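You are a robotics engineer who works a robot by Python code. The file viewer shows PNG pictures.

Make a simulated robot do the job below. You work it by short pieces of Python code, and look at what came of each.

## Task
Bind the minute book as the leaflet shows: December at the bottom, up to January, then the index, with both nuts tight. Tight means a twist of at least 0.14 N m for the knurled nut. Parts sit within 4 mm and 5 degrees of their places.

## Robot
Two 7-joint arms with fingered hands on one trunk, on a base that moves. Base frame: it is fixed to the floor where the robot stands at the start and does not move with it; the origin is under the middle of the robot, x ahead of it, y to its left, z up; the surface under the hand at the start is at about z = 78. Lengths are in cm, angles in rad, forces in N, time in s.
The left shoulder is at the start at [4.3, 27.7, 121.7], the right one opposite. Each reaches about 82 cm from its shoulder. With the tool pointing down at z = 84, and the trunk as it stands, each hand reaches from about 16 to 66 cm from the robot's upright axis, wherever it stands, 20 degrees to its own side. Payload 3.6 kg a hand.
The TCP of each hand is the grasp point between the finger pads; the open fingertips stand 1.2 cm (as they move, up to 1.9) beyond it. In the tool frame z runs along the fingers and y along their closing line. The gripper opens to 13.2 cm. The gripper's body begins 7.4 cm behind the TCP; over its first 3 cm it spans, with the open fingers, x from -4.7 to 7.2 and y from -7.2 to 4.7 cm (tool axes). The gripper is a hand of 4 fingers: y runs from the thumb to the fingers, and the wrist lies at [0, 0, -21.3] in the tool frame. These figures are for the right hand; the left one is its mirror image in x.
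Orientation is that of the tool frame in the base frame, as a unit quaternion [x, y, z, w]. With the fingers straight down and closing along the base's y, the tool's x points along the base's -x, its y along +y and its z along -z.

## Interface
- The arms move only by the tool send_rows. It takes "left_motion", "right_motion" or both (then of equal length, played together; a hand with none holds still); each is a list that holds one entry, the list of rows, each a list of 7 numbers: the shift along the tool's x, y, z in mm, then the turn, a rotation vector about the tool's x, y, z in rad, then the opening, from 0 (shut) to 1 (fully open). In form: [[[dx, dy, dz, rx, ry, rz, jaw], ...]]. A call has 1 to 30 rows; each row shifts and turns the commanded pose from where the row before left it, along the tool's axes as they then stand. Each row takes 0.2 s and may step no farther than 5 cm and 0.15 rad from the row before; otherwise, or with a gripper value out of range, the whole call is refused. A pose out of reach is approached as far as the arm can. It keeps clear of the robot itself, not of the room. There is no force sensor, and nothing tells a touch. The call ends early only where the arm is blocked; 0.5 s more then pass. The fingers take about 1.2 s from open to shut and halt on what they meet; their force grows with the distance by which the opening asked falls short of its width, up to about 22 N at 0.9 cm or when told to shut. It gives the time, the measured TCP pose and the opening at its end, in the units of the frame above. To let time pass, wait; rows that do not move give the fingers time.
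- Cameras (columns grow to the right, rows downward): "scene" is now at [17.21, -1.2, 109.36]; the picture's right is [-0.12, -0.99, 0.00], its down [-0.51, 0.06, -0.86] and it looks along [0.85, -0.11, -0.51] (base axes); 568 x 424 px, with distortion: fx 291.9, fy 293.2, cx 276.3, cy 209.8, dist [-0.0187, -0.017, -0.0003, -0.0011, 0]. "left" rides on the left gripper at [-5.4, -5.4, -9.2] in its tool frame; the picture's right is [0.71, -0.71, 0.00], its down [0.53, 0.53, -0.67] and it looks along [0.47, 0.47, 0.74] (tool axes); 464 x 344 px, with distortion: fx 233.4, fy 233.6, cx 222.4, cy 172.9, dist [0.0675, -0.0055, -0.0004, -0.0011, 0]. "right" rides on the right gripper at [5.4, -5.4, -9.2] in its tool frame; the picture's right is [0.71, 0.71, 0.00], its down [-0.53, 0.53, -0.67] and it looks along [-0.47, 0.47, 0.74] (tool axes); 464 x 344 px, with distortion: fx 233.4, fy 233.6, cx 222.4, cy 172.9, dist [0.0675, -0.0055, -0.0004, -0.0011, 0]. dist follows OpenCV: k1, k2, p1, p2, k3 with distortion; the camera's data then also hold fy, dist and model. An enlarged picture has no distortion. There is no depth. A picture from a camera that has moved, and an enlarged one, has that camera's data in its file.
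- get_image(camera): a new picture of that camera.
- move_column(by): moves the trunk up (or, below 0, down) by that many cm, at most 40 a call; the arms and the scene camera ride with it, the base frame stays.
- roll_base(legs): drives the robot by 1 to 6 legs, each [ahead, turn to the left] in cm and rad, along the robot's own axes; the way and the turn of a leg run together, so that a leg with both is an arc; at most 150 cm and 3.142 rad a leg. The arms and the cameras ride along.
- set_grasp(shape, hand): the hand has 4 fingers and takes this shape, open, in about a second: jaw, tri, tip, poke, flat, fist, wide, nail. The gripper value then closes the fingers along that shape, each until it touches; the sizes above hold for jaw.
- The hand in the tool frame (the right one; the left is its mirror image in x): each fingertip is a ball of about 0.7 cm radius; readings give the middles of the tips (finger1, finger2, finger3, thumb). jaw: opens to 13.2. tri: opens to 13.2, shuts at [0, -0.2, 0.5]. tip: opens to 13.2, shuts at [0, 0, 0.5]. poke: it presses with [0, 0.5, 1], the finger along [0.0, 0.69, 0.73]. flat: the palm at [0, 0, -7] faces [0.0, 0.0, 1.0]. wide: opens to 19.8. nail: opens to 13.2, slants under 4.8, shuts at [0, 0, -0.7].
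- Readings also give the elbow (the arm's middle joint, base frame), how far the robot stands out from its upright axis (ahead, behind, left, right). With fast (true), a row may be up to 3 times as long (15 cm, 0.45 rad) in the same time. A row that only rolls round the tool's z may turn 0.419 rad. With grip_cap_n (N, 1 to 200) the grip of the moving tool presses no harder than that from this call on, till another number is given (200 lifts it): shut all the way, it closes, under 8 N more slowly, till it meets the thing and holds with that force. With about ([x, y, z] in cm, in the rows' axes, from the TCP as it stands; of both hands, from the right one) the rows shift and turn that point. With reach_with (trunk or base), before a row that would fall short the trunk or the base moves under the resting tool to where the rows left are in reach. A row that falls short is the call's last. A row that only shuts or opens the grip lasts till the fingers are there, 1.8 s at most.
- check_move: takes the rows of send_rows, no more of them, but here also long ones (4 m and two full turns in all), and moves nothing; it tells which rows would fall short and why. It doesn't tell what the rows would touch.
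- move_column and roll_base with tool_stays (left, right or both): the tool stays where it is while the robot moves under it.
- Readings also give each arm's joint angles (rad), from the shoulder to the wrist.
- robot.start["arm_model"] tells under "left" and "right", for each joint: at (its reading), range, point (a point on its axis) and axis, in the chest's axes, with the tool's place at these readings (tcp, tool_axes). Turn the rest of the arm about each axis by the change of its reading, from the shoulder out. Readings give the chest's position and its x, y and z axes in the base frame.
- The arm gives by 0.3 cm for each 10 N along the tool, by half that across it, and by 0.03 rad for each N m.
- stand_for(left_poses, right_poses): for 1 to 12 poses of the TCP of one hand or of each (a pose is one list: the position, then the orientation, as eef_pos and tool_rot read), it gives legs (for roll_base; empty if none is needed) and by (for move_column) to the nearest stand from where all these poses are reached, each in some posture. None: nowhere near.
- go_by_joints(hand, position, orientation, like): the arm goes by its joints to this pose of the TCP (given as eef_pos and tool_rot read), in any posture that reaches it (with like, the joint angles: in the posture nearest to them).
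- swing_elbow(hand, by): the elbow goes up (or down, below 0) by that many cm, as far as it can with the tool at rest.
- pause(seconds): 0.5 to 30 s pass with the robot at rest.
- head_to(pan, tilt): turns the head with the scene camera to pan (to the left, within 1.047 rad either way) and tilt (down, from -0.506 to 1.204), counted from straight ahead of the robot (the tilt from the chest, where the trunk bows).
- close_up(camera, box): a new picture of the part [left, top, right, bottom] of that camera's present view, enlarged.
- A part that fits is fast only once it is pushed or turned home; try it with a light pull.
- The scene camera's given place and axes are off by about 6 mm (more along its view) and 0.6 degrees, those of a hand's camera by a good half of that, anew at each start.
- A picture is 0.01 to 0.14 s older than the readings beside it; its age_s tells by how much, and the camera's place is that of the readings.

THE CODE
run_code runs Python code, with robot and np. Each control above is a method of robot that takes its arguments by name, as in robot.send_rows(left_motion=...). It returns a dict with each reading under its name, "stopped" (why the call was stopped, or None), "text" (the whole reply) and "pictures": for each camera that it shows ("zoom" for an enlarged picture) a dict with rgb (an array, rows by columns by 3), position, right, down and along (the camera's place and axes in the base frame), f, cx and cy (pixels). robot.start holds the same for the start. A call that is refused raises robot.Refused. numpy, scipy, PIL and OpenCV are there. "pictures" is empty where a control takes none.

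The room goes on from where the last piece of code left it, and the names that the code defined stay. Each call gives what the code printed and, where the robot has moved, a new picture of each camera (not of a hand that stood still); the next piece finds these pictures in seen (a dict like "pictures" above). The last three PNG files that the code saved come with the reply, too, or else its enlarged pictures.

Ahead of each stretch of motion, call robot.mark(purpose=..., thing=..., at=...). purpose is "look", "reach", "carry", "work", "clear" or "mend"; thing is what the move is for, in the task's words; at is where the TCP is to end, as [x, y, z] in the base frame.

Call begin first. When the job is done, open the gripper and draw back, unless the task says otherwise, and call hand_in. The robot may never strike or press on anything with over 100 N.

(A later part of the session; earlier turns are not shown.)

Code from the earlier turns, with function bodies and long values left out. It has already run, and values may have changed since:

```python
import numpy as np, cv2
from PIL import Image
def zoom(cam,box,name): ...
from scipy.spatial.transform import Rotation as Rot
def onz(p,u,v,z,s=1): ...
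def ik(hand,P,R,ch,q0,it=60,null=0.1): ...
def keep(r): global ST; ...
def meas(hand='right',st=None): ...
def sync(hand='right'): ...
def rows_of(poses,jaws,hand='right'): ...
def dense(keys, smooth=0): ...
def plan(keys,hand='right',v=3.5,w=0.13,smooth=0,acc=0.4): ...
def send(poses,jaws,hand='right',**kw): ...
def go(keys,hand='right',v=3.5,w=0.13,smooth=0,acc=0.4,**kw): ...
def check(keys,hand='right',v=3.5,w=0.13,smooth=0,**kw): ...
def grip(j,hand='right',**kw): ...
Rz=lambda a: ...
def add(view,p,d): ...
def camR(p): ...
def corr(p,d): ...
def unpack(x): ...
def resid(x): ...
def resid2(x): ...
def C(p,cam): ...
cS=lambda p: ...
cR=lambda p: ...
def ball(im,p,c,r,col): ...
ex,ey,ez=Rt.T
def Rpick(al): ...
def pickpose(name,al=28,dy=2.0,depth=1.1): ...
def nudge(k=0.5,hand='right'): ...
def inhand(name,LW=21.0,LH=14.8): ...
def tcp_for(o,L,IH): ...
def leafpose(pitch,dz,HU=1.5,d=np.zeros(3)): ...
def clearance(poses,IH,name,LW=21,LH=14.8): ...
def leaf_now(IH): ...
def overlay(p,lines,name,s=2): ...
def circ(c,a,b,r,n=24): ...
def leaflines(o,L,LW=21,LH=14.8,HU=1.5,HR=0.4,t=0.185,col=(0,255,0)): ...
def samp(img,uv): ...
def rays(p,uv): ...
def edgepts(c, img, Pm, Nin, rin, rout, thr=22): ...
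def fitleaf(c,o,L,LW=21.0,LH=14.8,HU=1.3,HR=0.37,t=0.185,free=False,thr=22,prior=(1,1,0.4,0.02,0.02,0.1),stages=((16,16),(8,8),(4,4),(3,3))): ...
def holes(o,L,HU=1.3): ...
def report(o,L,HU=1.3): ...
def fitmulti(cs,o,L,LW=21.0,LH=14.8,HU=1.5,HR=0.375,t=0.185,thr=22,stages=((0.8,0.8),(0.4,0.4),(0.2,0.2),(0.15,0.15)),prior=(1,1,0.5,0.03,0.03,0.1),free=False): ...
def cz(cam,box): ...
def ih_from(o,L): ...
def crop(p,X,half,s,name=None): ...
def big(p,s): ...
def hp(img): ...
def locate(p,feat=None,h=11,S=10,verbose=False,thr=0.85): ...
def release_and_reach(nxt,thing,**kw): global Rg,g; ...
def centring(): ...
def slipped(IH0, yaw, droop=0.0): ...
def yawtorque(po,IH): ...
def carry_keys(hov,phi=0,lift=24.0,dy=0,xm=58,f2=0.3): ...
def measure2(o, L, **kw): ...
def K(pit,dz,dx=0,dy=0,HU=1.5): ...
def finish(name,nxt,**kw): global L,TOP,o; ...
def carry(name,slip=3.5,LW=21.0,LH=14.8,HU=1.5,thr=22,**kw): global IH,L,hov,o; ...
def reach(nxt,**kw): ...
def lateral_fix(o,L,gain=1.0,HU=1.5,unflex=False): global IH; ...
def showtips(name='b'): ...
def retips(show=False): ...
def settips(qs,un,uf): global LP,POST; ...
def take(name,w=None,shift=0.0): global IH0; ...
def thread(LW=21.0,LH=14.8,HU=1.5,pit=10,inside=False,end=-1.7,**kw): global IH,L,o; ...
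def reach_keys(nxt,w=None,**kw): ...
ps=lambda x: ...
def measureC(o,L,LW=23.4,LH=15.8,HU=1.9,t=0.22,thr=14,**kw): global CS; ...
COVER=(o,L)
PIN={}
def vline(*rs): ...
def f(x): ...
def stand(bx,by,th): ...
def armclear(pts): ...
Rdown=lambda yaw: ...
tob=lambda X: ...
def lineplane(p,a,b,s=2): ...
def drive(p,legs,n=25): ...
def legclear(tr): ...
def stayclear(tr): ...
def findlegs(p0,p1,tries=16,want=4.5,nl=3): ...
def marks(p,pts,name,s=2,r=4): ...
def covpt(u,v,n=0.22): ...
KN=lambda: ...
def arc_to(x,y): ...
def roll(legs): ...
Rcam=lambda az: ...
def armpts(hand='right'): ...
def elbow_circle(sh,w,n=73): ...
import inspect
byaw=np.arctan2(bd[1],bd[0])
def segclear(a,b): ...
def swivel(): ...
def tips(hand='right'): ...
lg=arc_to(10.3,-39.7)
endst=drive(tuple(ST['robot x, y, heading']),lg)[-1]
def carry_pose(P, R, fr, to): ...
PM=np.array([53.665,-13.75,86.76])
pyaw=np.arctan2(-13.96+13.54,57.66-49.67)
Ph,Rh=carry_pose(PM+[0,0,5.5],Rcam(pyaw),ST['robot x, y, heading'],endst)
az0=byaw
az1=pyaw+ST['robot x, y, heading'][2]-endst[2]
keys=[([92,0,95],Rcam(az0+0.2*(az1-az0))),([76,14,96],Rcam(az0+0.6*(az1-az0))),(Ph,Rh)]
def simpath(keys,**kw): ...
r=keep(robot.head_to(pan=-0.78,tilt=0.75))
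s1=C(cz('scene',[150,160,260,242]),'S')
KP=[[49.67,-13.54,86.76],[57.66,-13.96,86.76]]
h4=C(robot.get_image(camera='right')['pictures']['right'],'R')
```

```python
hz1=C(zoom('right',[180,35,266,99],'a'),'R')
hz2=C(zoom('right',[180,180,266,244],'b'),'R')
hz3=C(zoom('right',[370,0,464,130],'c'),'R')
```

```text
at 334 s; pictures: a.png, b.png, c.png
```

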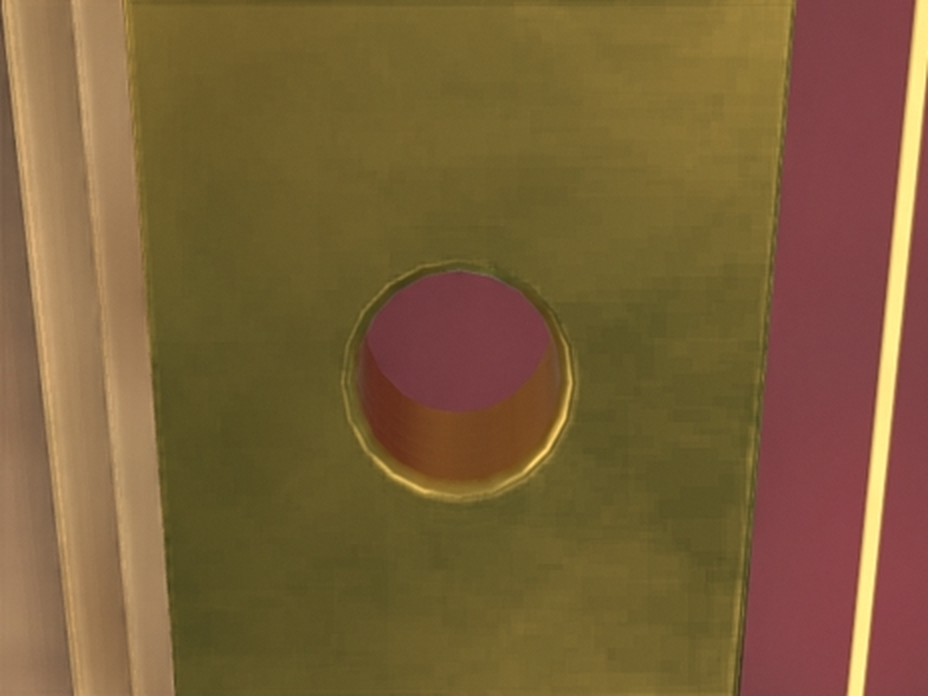

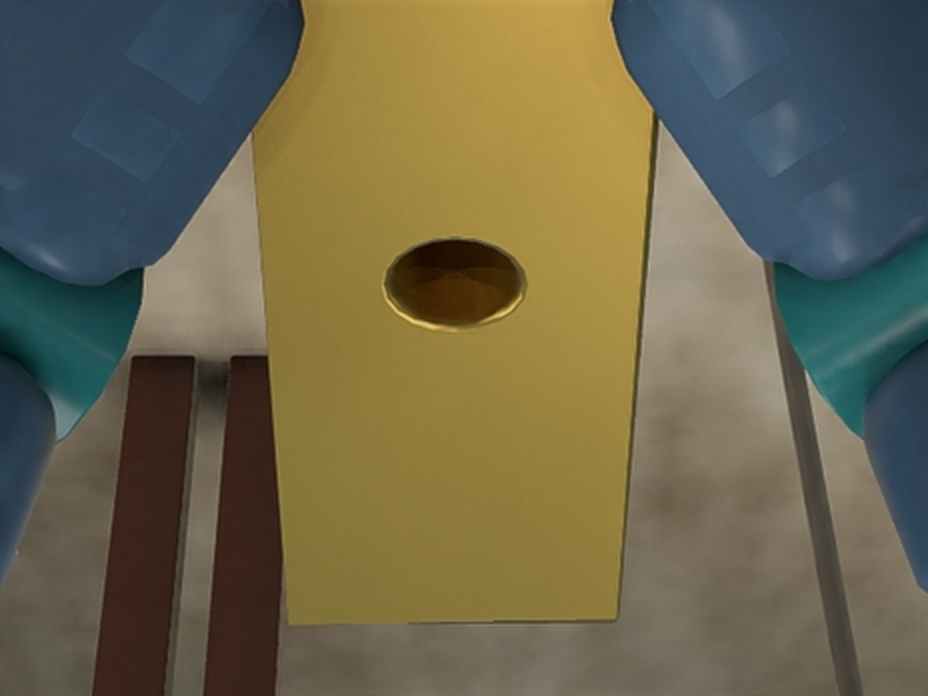

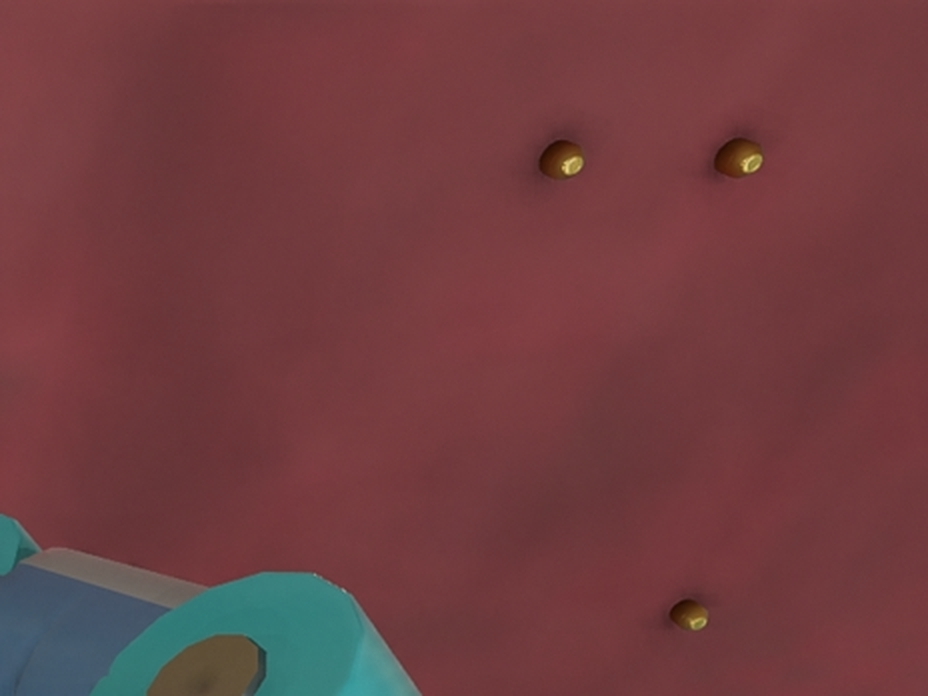

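```python
from scipy.optimize import least_squares
p,R=meas();print(p,Rot.from_matrix(R@Rcam(pyaw).T).as_rotvec()*57.3)
for z in [92.3,92.5,92.6,92.7,92.8]:
    a=onz(hz1,460,379,z,2);b=onz(hz2,455,283.5,z,2);w=np.linalg.norm(onz(hz2,289,624,z,2)-onz(hz2,618,620,z,2));w2=np.linalg.norm(onz(hz1,152,379,z,2)-onz(hz1,764,379,z,2))
    print(z,a,b,round(np.linalg.norm(a-b),3),round(w,3),round(w2,3),'scene',onz(s1,416,333,z,2))
for n,uv in [('E1',(559,159)),('E2',(735,157)),('L1',(686,614))]: print(n,onz(hz3,*uv,85.0,2),PIN[n])
print('scene posts',onz(s1,521,615,86.76,2),onz(s1,730,285,86.76,2),'base',onz(s1,539,693,85.0,2),onz(s1,740,361,85.0,2),'L1',onz(s1,1059,740,85.0,2),onz(s1,1058,723,85.4,2),'corner',onz(s1,943,285,85.0,2))
s3=C(zoom('scene',[190,205,300,287],'a'),'S')
s4=C(zoom('scene',[225,175,320,246],'b'),'S')
hz4=C(zoom('right',[235,110,321,174],'c'),'R')
```

```text
[ 53.13 -13.65  92.96] [0.047 0.105 0.212]
92.3 [ 57.095 -13.873  92.3  ] [ 48.665 -13.421  92.3  ] 8.442 2.297 2.292 scene [ 49.599 -13.199  92.3  ]
92.5 [ 57.162 -13.876  92.5  ] [ 48.904 -13.433  92.5  ] 8.271 2.251 2.246 scene [ 49.387 -13.336  92.5  ]
92.6 [ 57.196 -13.877  92.6  ] [ 49.023 -13.439  92.6  ] 8.185 2.227 2.223 scene [ 49.282 -13.404  92.6  ]
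92.7 [ 57.23  -13.878  92.7  ] [ 49.143 -13.445  92.7  ] 8.099 2.204 2.199 scene [ 49.176 -13.473  92.7  ]
92.8 [ 57.264 -13.879  92.8  ] [ 49.262 -13.45   92.8  ] 8.013 2.181 2.176 scene [ 49.07  -13.541  92.8  ]
E1 [ 56.257 -24.536  85.   ] [ 56.115 -24.405  84.997]
E2 [ 56.174 -26.557  85.   ] [ 56.039 -26.419  84.997]
L1 [ 50.194 -28.844  85.   ] [ 50.409 -21.683  84.997]
scene posts [ 49.723 -13.642  86.76 ] [ 57.744 -14.033  86.76 ] base [ 49.758 -13.594  85.   ] [ 57.813 -13.954  85.   ] L1 [ 50.521 -21.654  85.   ] [ 50.506 -21.663  85.4  ] corner [ 60.538 -16.768  85.   ]
at 334 s; pictures: a.png, b.png, c.png
```

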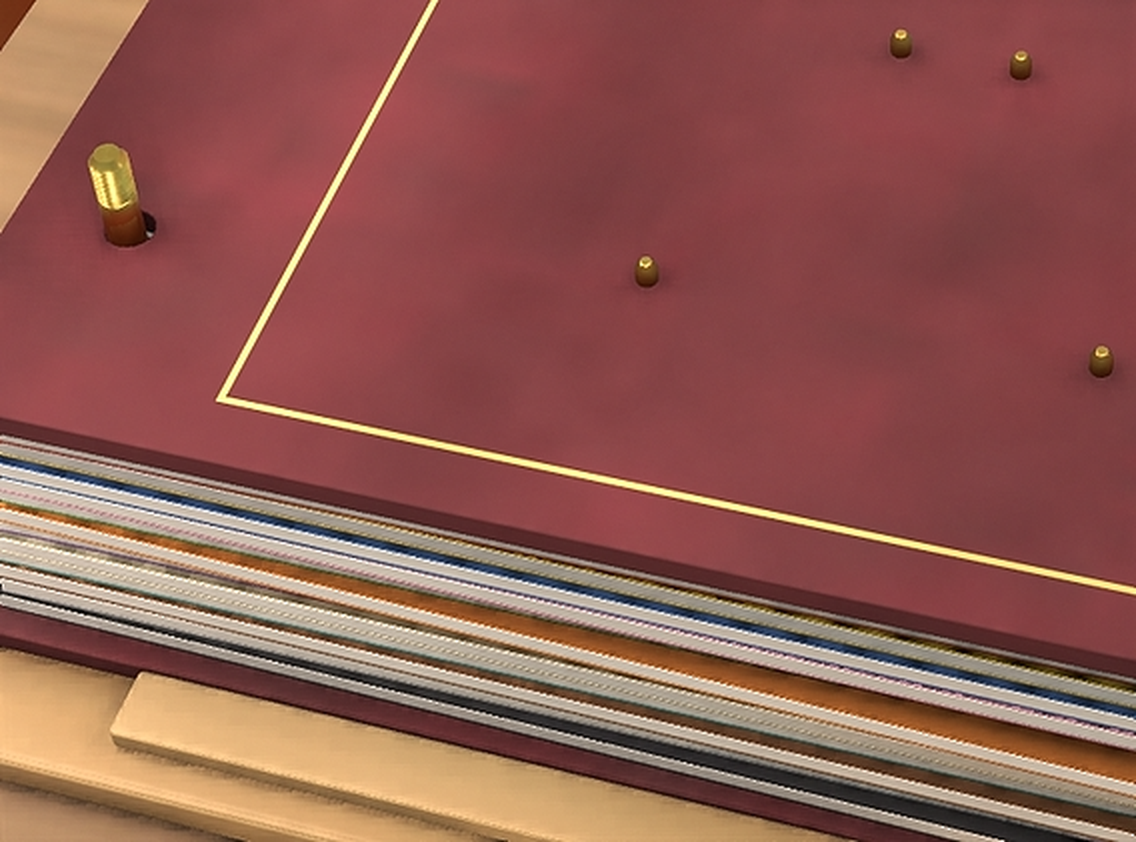

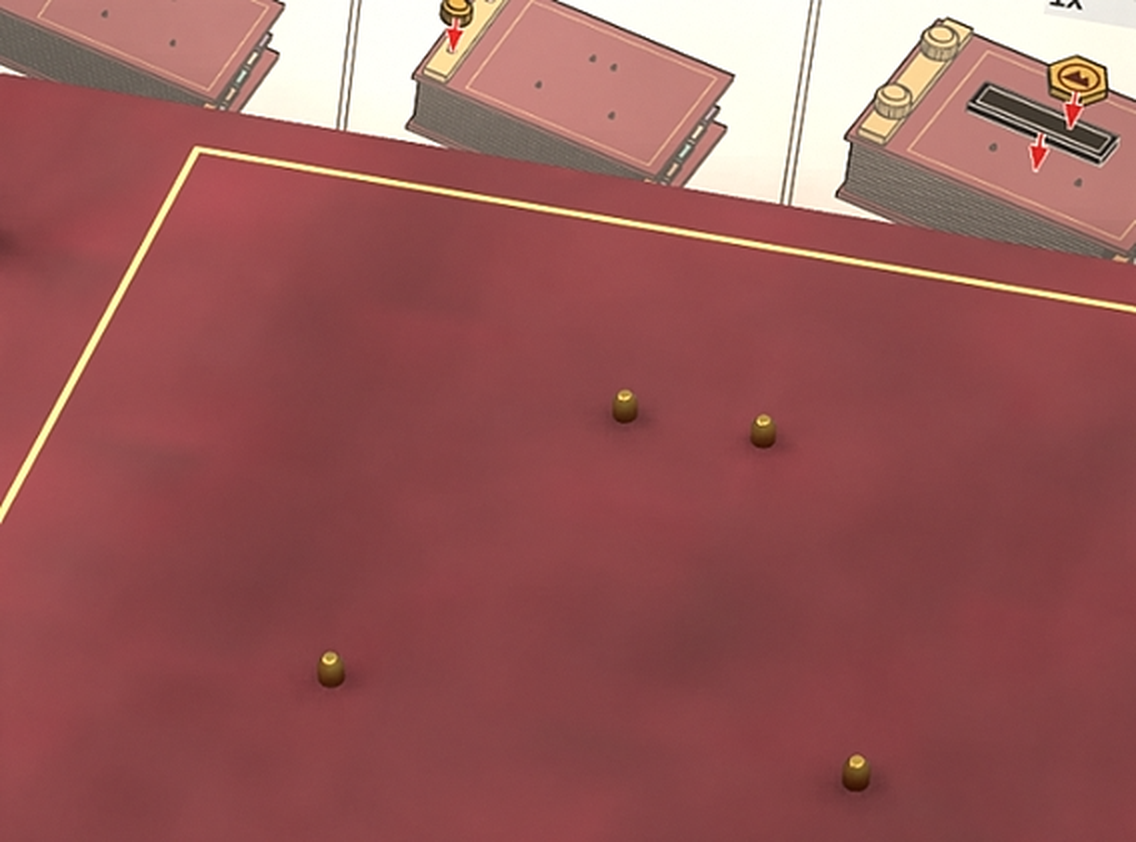

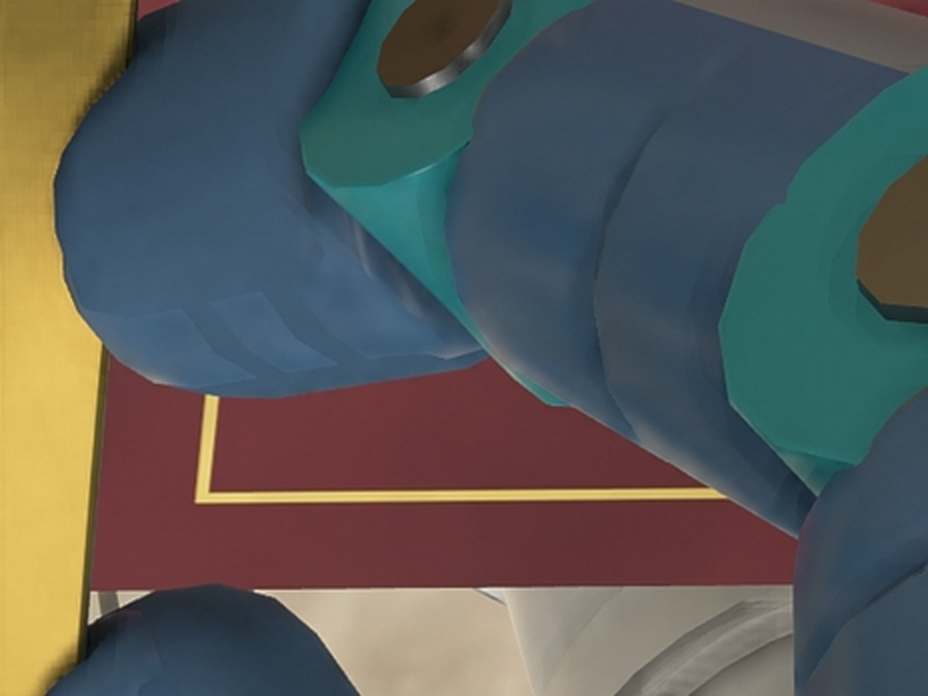

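```python
Sx={'NL':onz(s3,223,398,85,2),'FL':onz(s1,943,285,85.0,2),'L1':onz(s3,646,261,85.4,2),'L2':onz(s3,1101,351,85.4,2),'E1':onz(s3,901,34,85.4,2),'E2':onz(s3,1021,56,85.4,2),'Pn':onz(s3,105,153,86.76,2),'Pf':onz(s1,730,285,86.76,2),'Pnb':onz(s3,125,231,85,2)}
for k,v in Sx.items():print(k,v)
Hx={'NL':onz(hz4,202,497,85,2),'E1':onz(hz3,572,165,85.4,2),'E2':onz(hz3,751,161,85.4,2),'L2':onz(hz3,698,621,85.4,2)}
for k,v in Hx.items():print('hand',k,v,v-Sx[k])
d=Sx['FL']-Sx['NL'];d/=np.linalg.norm(d);n_=np.cross(ez,d)
for uv in [(920,0),(856,695)]:
    X=onz(hz1,*uv,85,2);print(X,(X-Sx['NL'])@n_)
```

```text
NL [ 46.945 -16.258  85.   ]
FL [ 60.538 -16.768  85.   ]
L1 [ 50.501 -21.673  85.4  ]
L2 [ 50.203 -28.641  85.4  ]
E1 [ 56.178 -24.396  85.4  ]
E2 [ 56.086 -26.392  85.4  ]
Pn [ 49.705 -13.605  86.76 ]
Pf [ 57.744 -14.033  86.76 ]
Pnb [ 49.748 -13.585  85.   ]
hand NL [ 46.935 -16.253  85.   ] [-0.011  0.005  0.   ]
hand E1 [ 56.285 -24.462  85.4  ] [ 0.107 -0.066  0.   ]
hand E2 [ 56.223 -26.465  85.4  ] [ 0.137 -0.072  0.   ]
hand L2 [ 50.31  -28.722  85.4  ] [ 0.107 -0.081  0.   ]
[ 56.671 -16.623  85.   ] 0.00016417715553789305
[ 52.312 -16.48   85.   ] -0.020956314725401975
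at 334 s; pictures: none, as the robot has not moved
```

```python
p,R=meas()
HOLE=[R.T@(np.array(h)-p) for h in ([57.25,-13.88,92.78],[49.22,-13.45,92.78])];print(HOLE)
sync();Rbar=R.copy()
rv=Rot.from_matrix(R@Rcam(pyaw).T).as_rotvec();Rbar=Rz(rv[2]+0.001)@Rcam(pyaw)
go([([53.72,-13.785,90.0],Rbar),([53.72,-13.785,88.2],Rbar)],v=1.6,smooth=1)
hz1=C(zoom('right',[180,35,266,99],'a'),'R')
s1=C(zoom('scene',[165,175,260,246],'b'),'S')
hz3=C(zoom('right',[235,0,464,172],'c'),'R')
```

```text
[array([ 2.938, -2.898,  0.172]), array([-2.774,  2.762,  0.187])]
t 336.0 rows 5 pos [ 53.72 -13.73  88.08] err [ 0.     0.055 -0.12 ] rot err deg [-0.012  0.256 -0.057] w 3.61 stopped None
at 336 s; pictures: scene, right, a.png, b.png, c.png
```

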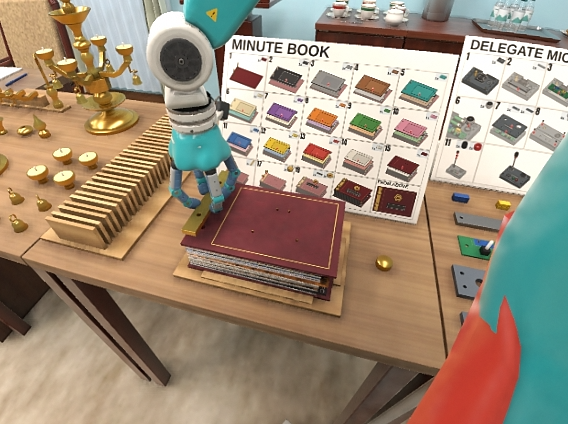

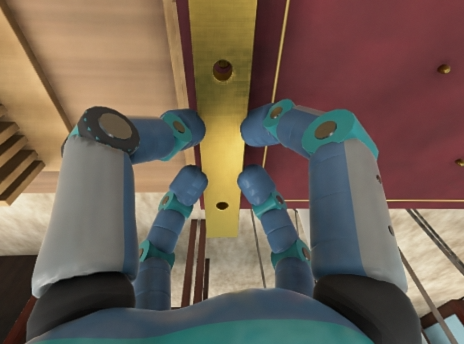

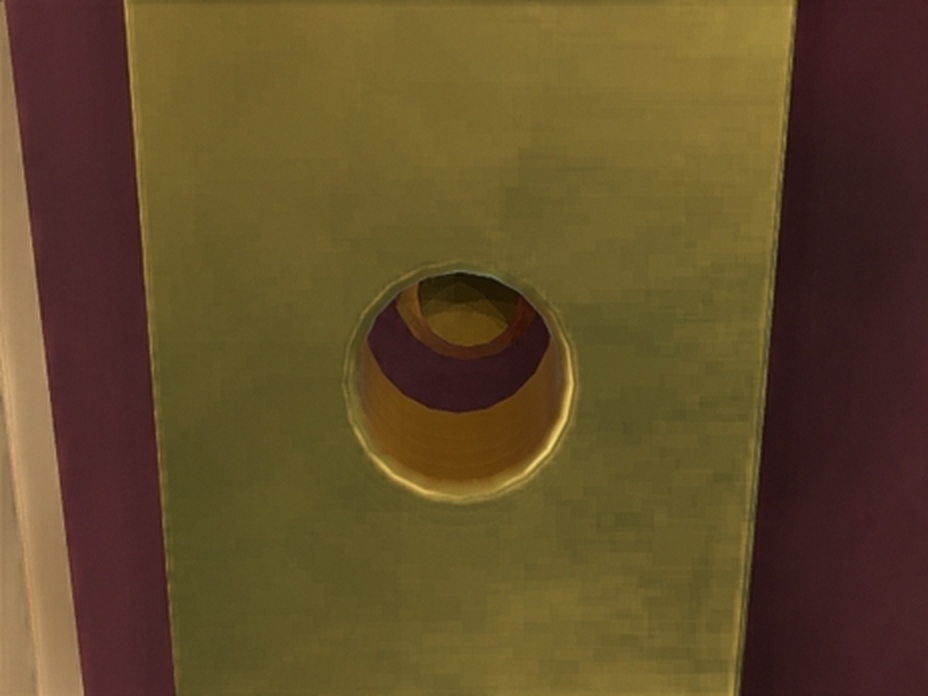

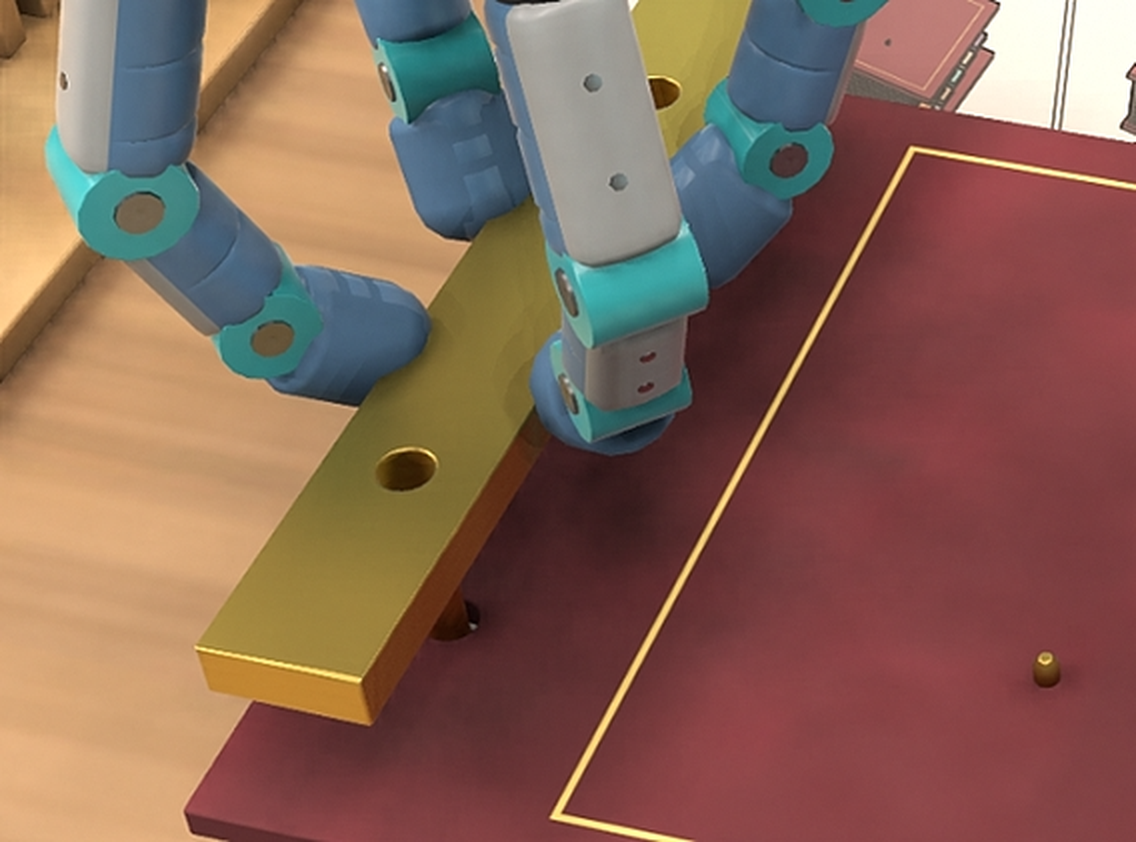

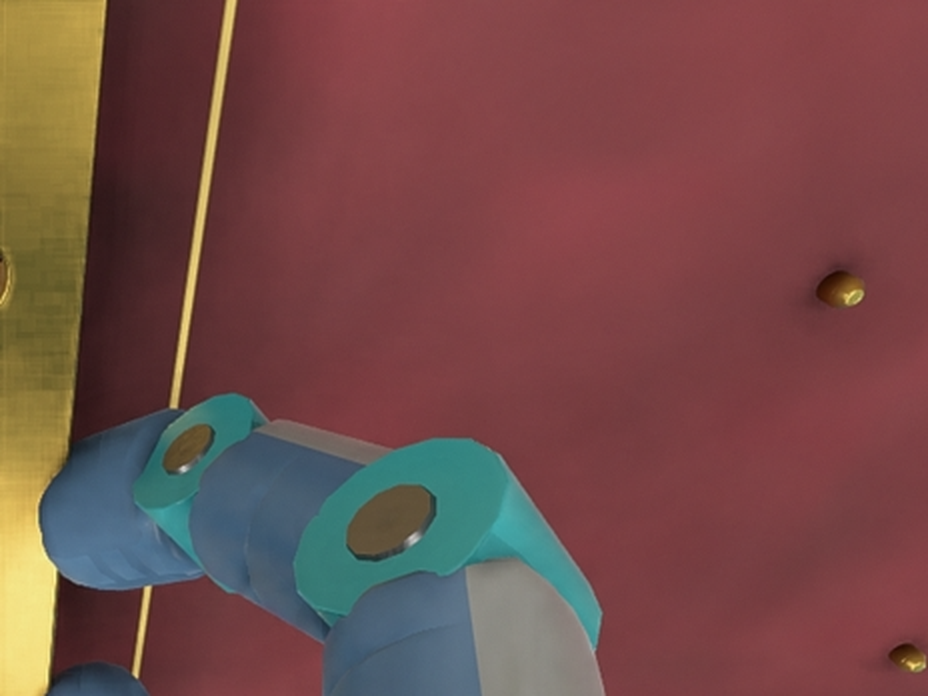

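```python
p,R=meas();Hf,Hn=[p+R@h for h in HOLE];print(Hf,Hn)
print('hole top seen',onz(hz1,461,381,Hf[2],2))
for z in [86.76,86.88]:print('tip',onz(hz1,468.5,297,z,2),'dia',np.linalg.norm(onz(hz1,417,297,z,2)-onz(hz1,520,297,z,2)))
print('hole dia',np.linalg.norm(onz(hz1,358,381,Hf[2]-0.05,2)-onz(hz1,565,381,Hf[2]-0.05,2)))
for z in [87.7,87.8,87.9]:print('scene near hole',onz(s1,406.5,469,z,2))
print('scene NL',onz(s1,557,816,85,2),'L1',onz(s1,1045,657,85.4,2))
for uv in [(230,0),(176,405),(137,675)]:
    X=onz(hz3,*uv,85.12,2);print(X,(X-Sx['NL'])@n_)
print(onz(hz3,854,294,85.52,2),onz(hz3,917,664,85.52,2))
```

```text
[ 57.84  -13.96   87.889] [ 49.81 -13.53  87.91]
hole top seen [ 57.859 -13.964  87.889]
tip [ 57.793 -13.997  86.76 ] dia 0.40581621603019374
tip [ 57.831 -13.998  86.88 ] dia 0.4011998446451961
hole dia 0.7478647428509905
scene near hole [ 49.901 -13.502  87.7  ]
scene near hole [ 49.81  -13.559  87.8  ]
scene near hole [ 49.719 -13.616  87.9  ]
scene NL [ 46.932 -16.26   85.   ] L1 [ 50.501 -21.666  85.4  ]
[ 59.518 -16.755  85.12 ] -0.024869164543565324
[ 55.132 -16.613  85.12 ] -0.048193643515123265
[ 50.419 -16.412  85.12 ] -0.023770216387583226
[ 56.303 -24.453  85.52 ] [ 50.317 -28.687  85.52 ]
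at 336 s; pictures: none, as the robot has not moved
```

```python
nudge(0.6)
go([([53.68,-13.775,87.9],Rbar),([53.68,-13.775,86.75],Rbar)],v=0.45)
hz1=C(zoom('right',[180,35,266,99],'a'),'R')
s1=C(zoom('scene',[165,175,260,246],'b'),'S')
print(ST['right_fingertips'])
```

```text
t 337.5 rows 5 pos [ 53.65 -13.75  86.81] err [-0.03   0.025  0.06 ] rot err deg [ 0.046  0.105 -0.057] w 3.61 stopped None
[[2.15, 0.08, 0.35], [0.02, 2.1, 0.3], [-2.09, 0.03, 0.38], [0.07, -2.15, 0.35]]
at 338 s; pictures: scene, right, a.png, b.png
```

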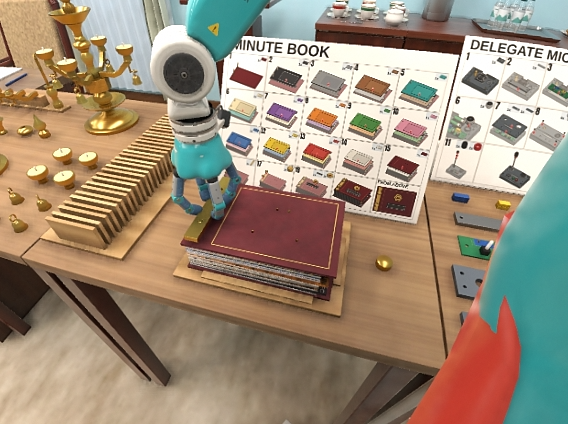

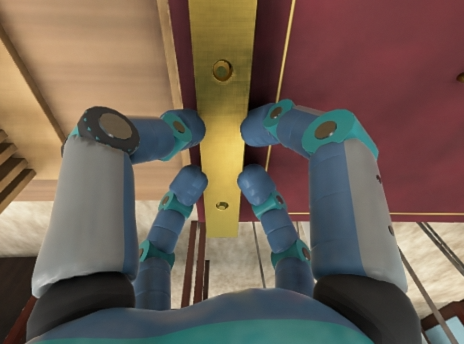

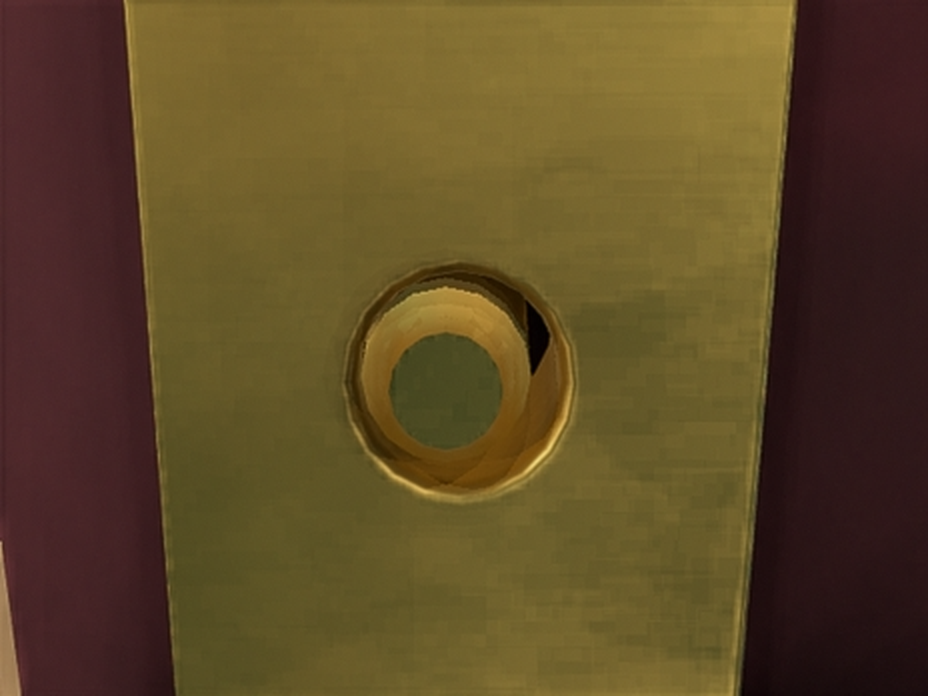

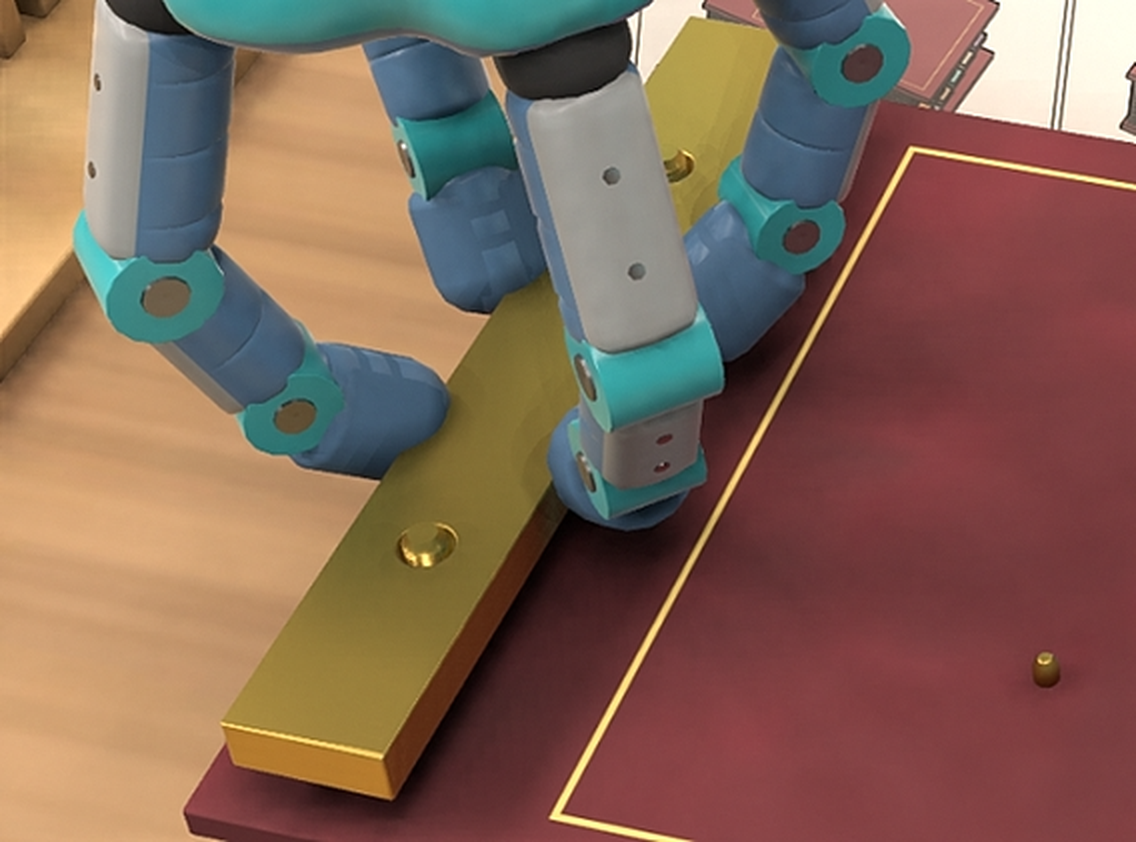

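```python
nudge(0.6)
go([([53.67,-13.70,86.65],Rbar),([53.67,-13.70,86.15],Rbar)],v=0.4)
hz1=C(zoom('right',[180,35,266,99],'a'),'R')
s1=C(zoom('scene',[165,190,260,261],'b'),'S')
sn=C(zoom('scene',[336,228,431,299],'c'),'S')
print(ST['right_fingertips'])
```

```text
t 339.6 rows 4 pos [ 53.65 -13.73  86.2 ] err [-0.02 -0.03  0.05] rot err deg [ 0.07  -0.407 -0.057] w 3.58 stopped None
[[2.18, 0.02, 0.41], [0.02, 2.1, 0.3], [-2.09, 0.03, 0.38], [0.07, -2.15, 0.35]]
at 340 s; pictures: scene, right, a.png, b.png, c.png
```

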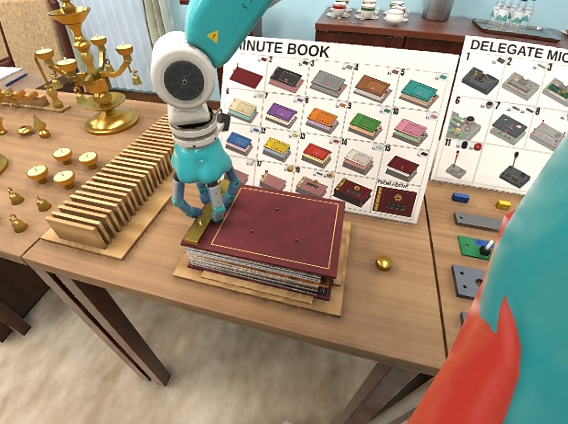

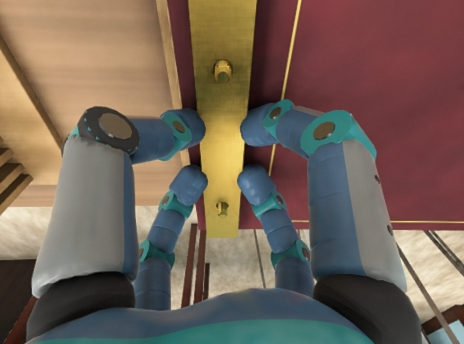

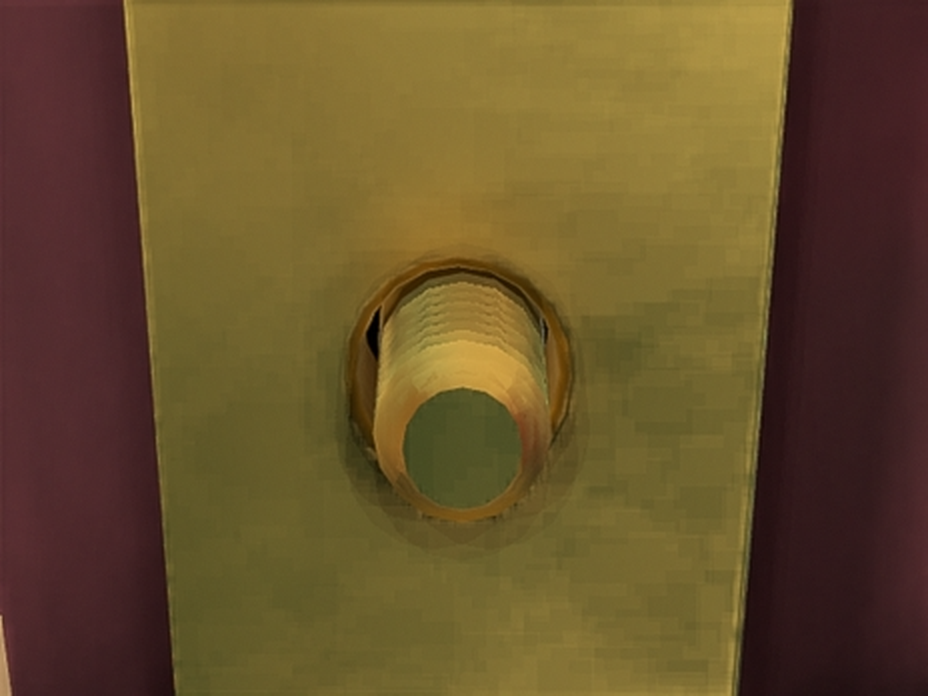

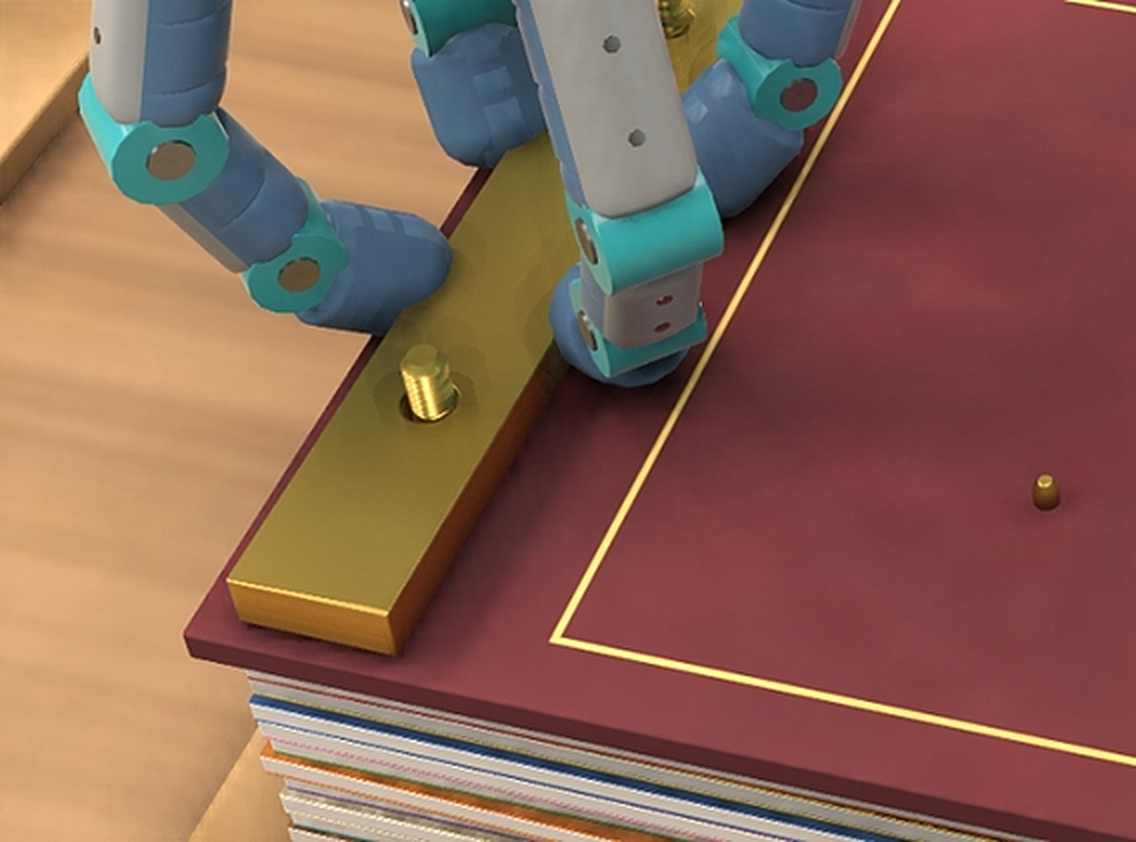

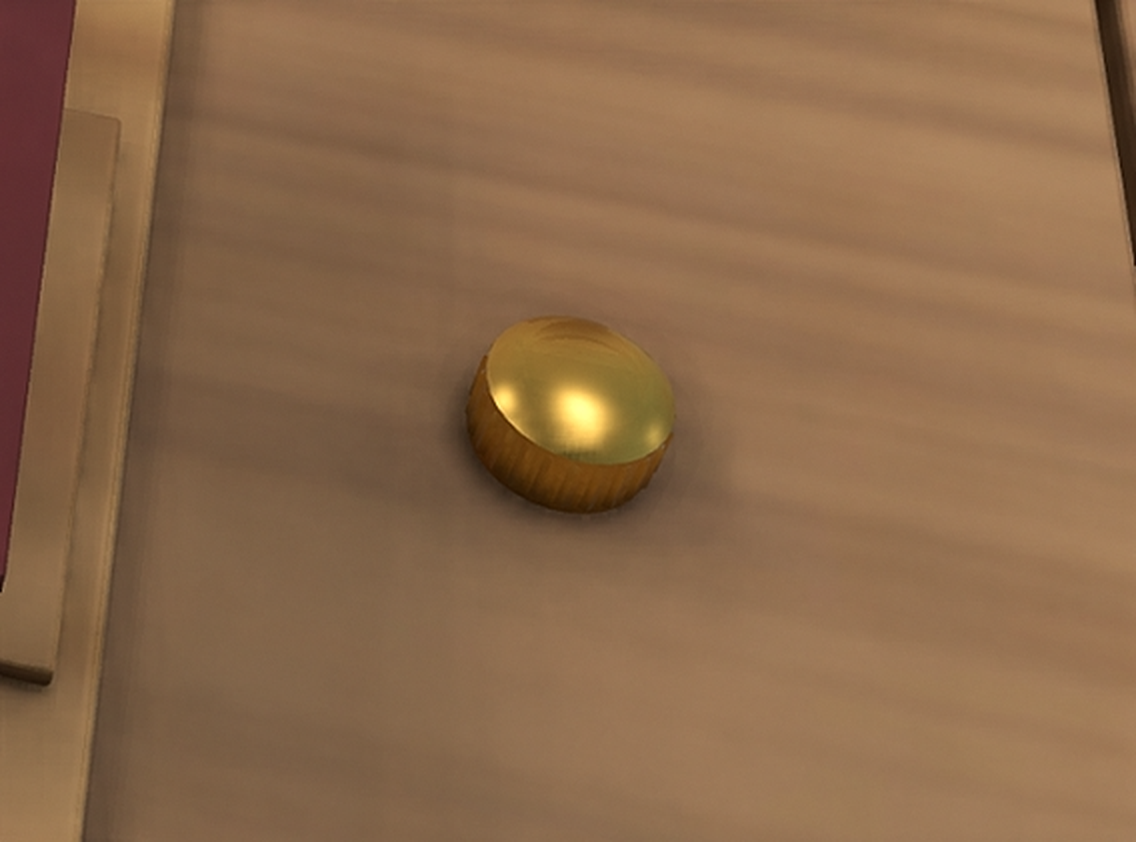

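```python
hz2=C(cz('right',[180,180,266,244]),'R');Image.fromarray(big(hz2,2)).save('a.png')
print('far tip hand',onz(hz1,462,448,86.88,2),np.linalg.norm(onz(hz1,402,448,86.88,2)-onz(hz1,522,448,86.88,2)),'hole',onz(hz1,461,378,86.0,2))
print('nut',onz(sn,581,390,79.16,2),onz(sn,567,438,78.0,2))
N1=onz(sn,581,390,79.16,2)
overlay(sn,[(circ(N1,ex,ey,1.3,48),(0,255,0)),(circ(N1-[0,0,1.16],ex,ey,1.3,48),(255,0,0))],'b')
robot.mark(purpose='clear',thing='binding bar',at=[53.67,-13.7,90])
grip(0.35)
Rn=Rcam(1.52)
robot.mark(purpose='reach',thing='first knurled nut',at=[N1[0],N1[1],79.25])
keys=[([53.67,-13.7,90.5],Rbar,0.35),([N1[0],N1[1]+4,91],Rcam(1.35),0.35),([N1[0],N1[1],88],Rn,0.35),([N1[0],N1[1],83],Rn,0.35)]
check(keys,smooth=2.5)
go(keys,smooth=2.5,v=3.5,w=0.14)
print(ST['right_elbow'],ST['right_joint angles'])
hn=C(zoom('right',[150,40,296,150],'c'),'R')
```

```text
far tip hand [ 57.861 -13.785  86.88 ] 0.39719354187212763 hole [ 57.796 -13.782  86.   ]
nut [ 53.951 -43.368  79.16 ] [ 53.978 -43.47   78.   ]
t 341.1 rows 1 pos [ 53.61 -13.78  86.17] err [-0.06 -0.08  0.02] rot err deg [ 0.117 -0.302  0.094] w 4.43 stopped None
16 every row is in reach
right fingertips at the last pose, as now bent (base frame): [[55.9, -41.7, 82.7], [55.7, -45.4, 82.7], [51.9, -45.3, 82.7], [52.2, -41.5, 82.7]]
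t 345.5 rows 16 pos [ 54.03 -43.52  83.17] err [ 0.079 -0.152  0.17 ] rot err deg [ 0.082 -0.214 -0.146] w 4.63 stopped None
[66.02, -55.63, 127.58] [0.967, 1.344, -2.077, 2.161, -2.517, 0.716, 0.171]
at 346 s; pictures: scene, right, a.png, b.png, c.png
```

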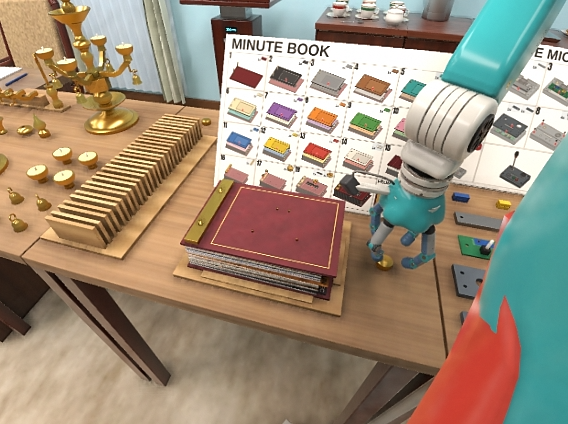

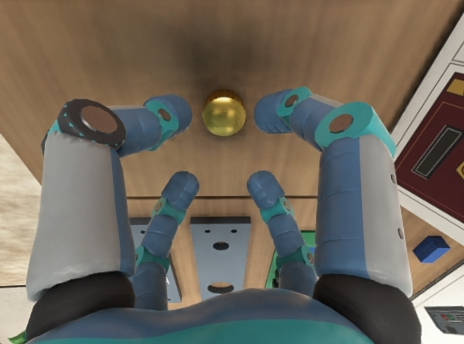

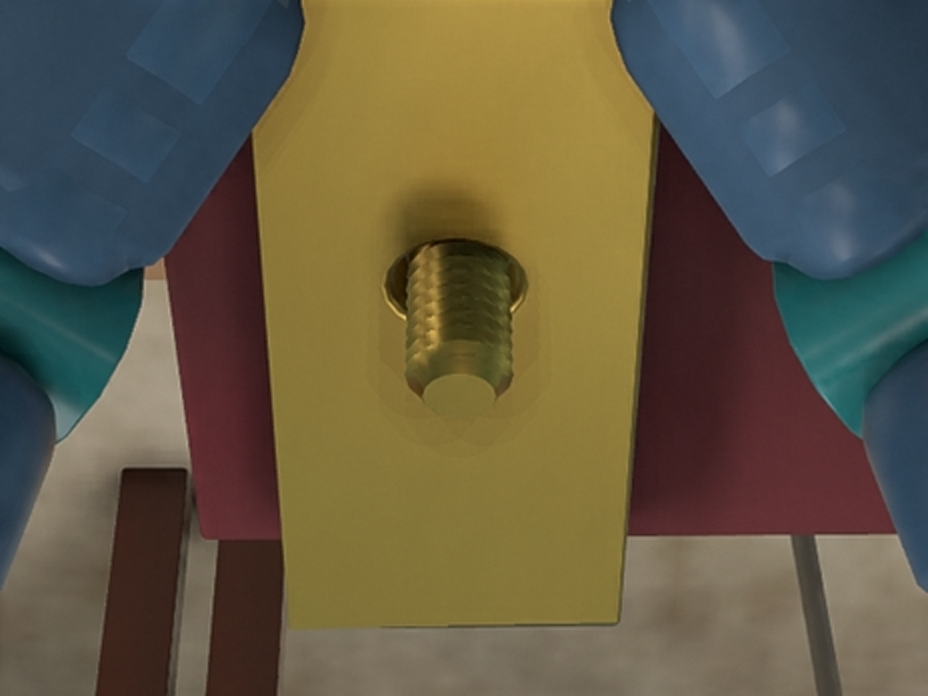

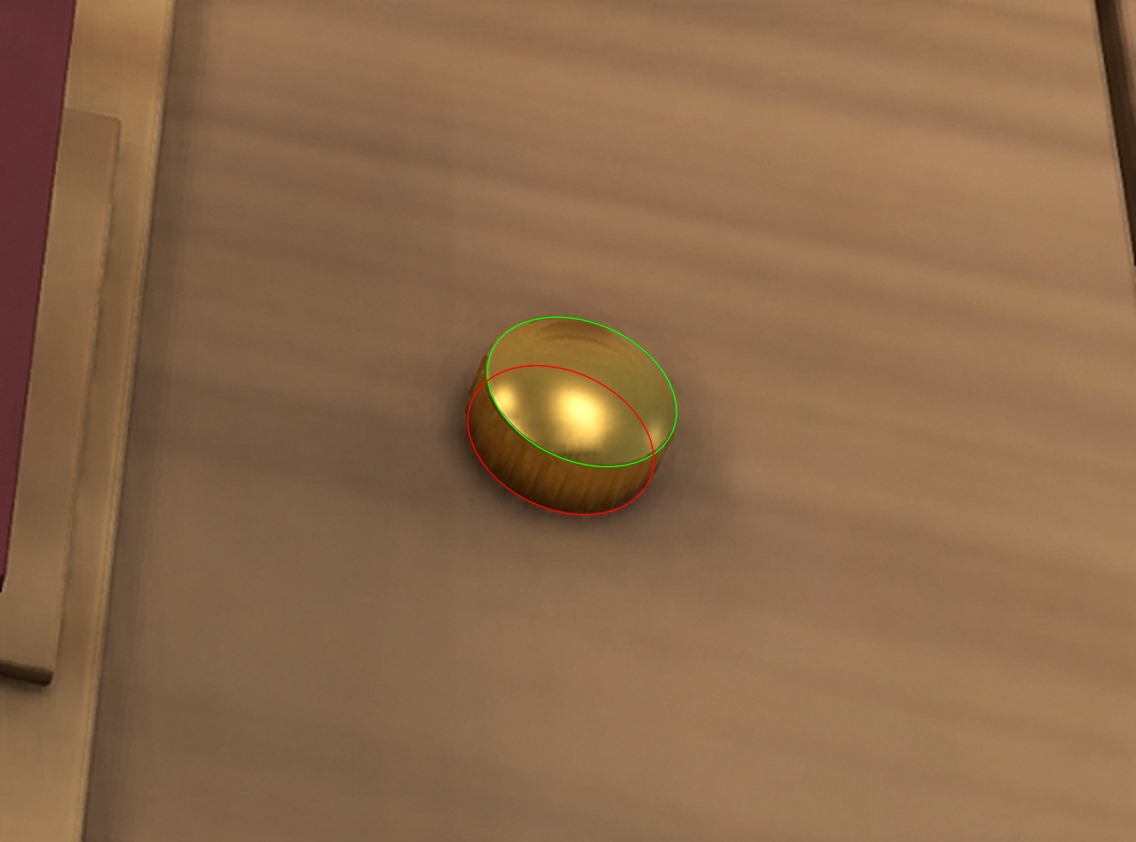

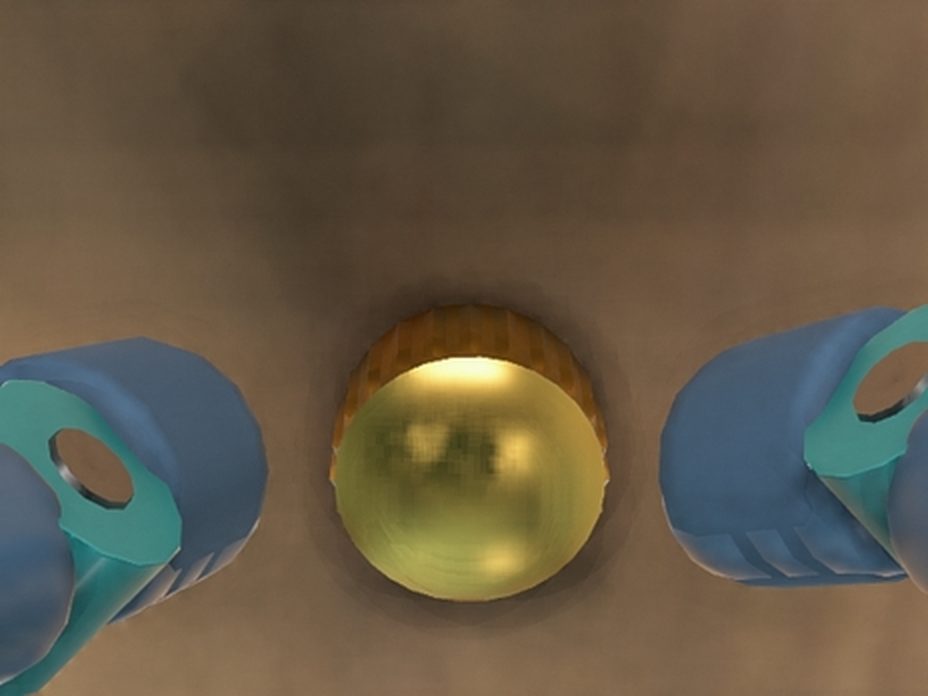

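```python
def cz(cam,box):
    r=robot.close_up(camera=cam,box=[int(round(b)) for b in box]);keep(r);return r['pictures']['zoom']
def Z(cam,box,name=None):
    p=C(cz(cam,box),'S' if cam=='scene' else 'R')
    if name: Image.fromarray(big(p,2)).save(name+'.png')
    return p
r=robot.close_up(camera='right',box=[150,40,296,150]);print([k for k in r.keys()])
keep(r);print(meas()[0],hn['position'],C(r['pictures']['zoom'],'R')['position'])
def fitcirc(p,uv,z,s=2):
    P=np.array([onz(p,u,v,z,s) for u,v in uv])[:,:2];A=np.c_[2*P,np.ones(len(P))];c=np.linalg.lstsq(A,(P**2).sum(1),rcond=None)[0];rr=np.sqrt(c[2]+c[0]**2+c[1]**2)
    return np.array([c[0],c[1],z]),rr,np.abs(np.linalg.norm(P-c[:2],axis=1)-rr).max()
for z in [79.1,79.2,79.3]: print(fitcirc(hn,[(335,480),(470,357),(605,480),(470,601),(374,392),(567,393),(375,567),(565,567)],z))
print(onz(hn,470,304,78.05,2))
sb=Z('scene',[165,175,260,246],'a')
```

```text
['stopped', 'text', '3.20 times; it has an f, cx and cy of its own', 'pictures']
[ 54.03 -43.52  83.17] [ 54.149 -36.284  92.367] [ 54.149 -36.284  92.367]
(array([ 53.916, -43.531,  79.1  ]), np.float64(1.3330022123515248), np.float64(0.010563420278804525))
(array([ 53.918, -43.477,  79.2  ]), np.float64(1.322954822205246), np.float64(0.01048379940331401))
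(array([ 53.92 , -43.422,  79.3  ]), np.float64(1.3129074320601435), np.float64(0.010404178526518981))
[ 53.997 -42.134  78.05 ]
at 346 s; pictures: a.png
```

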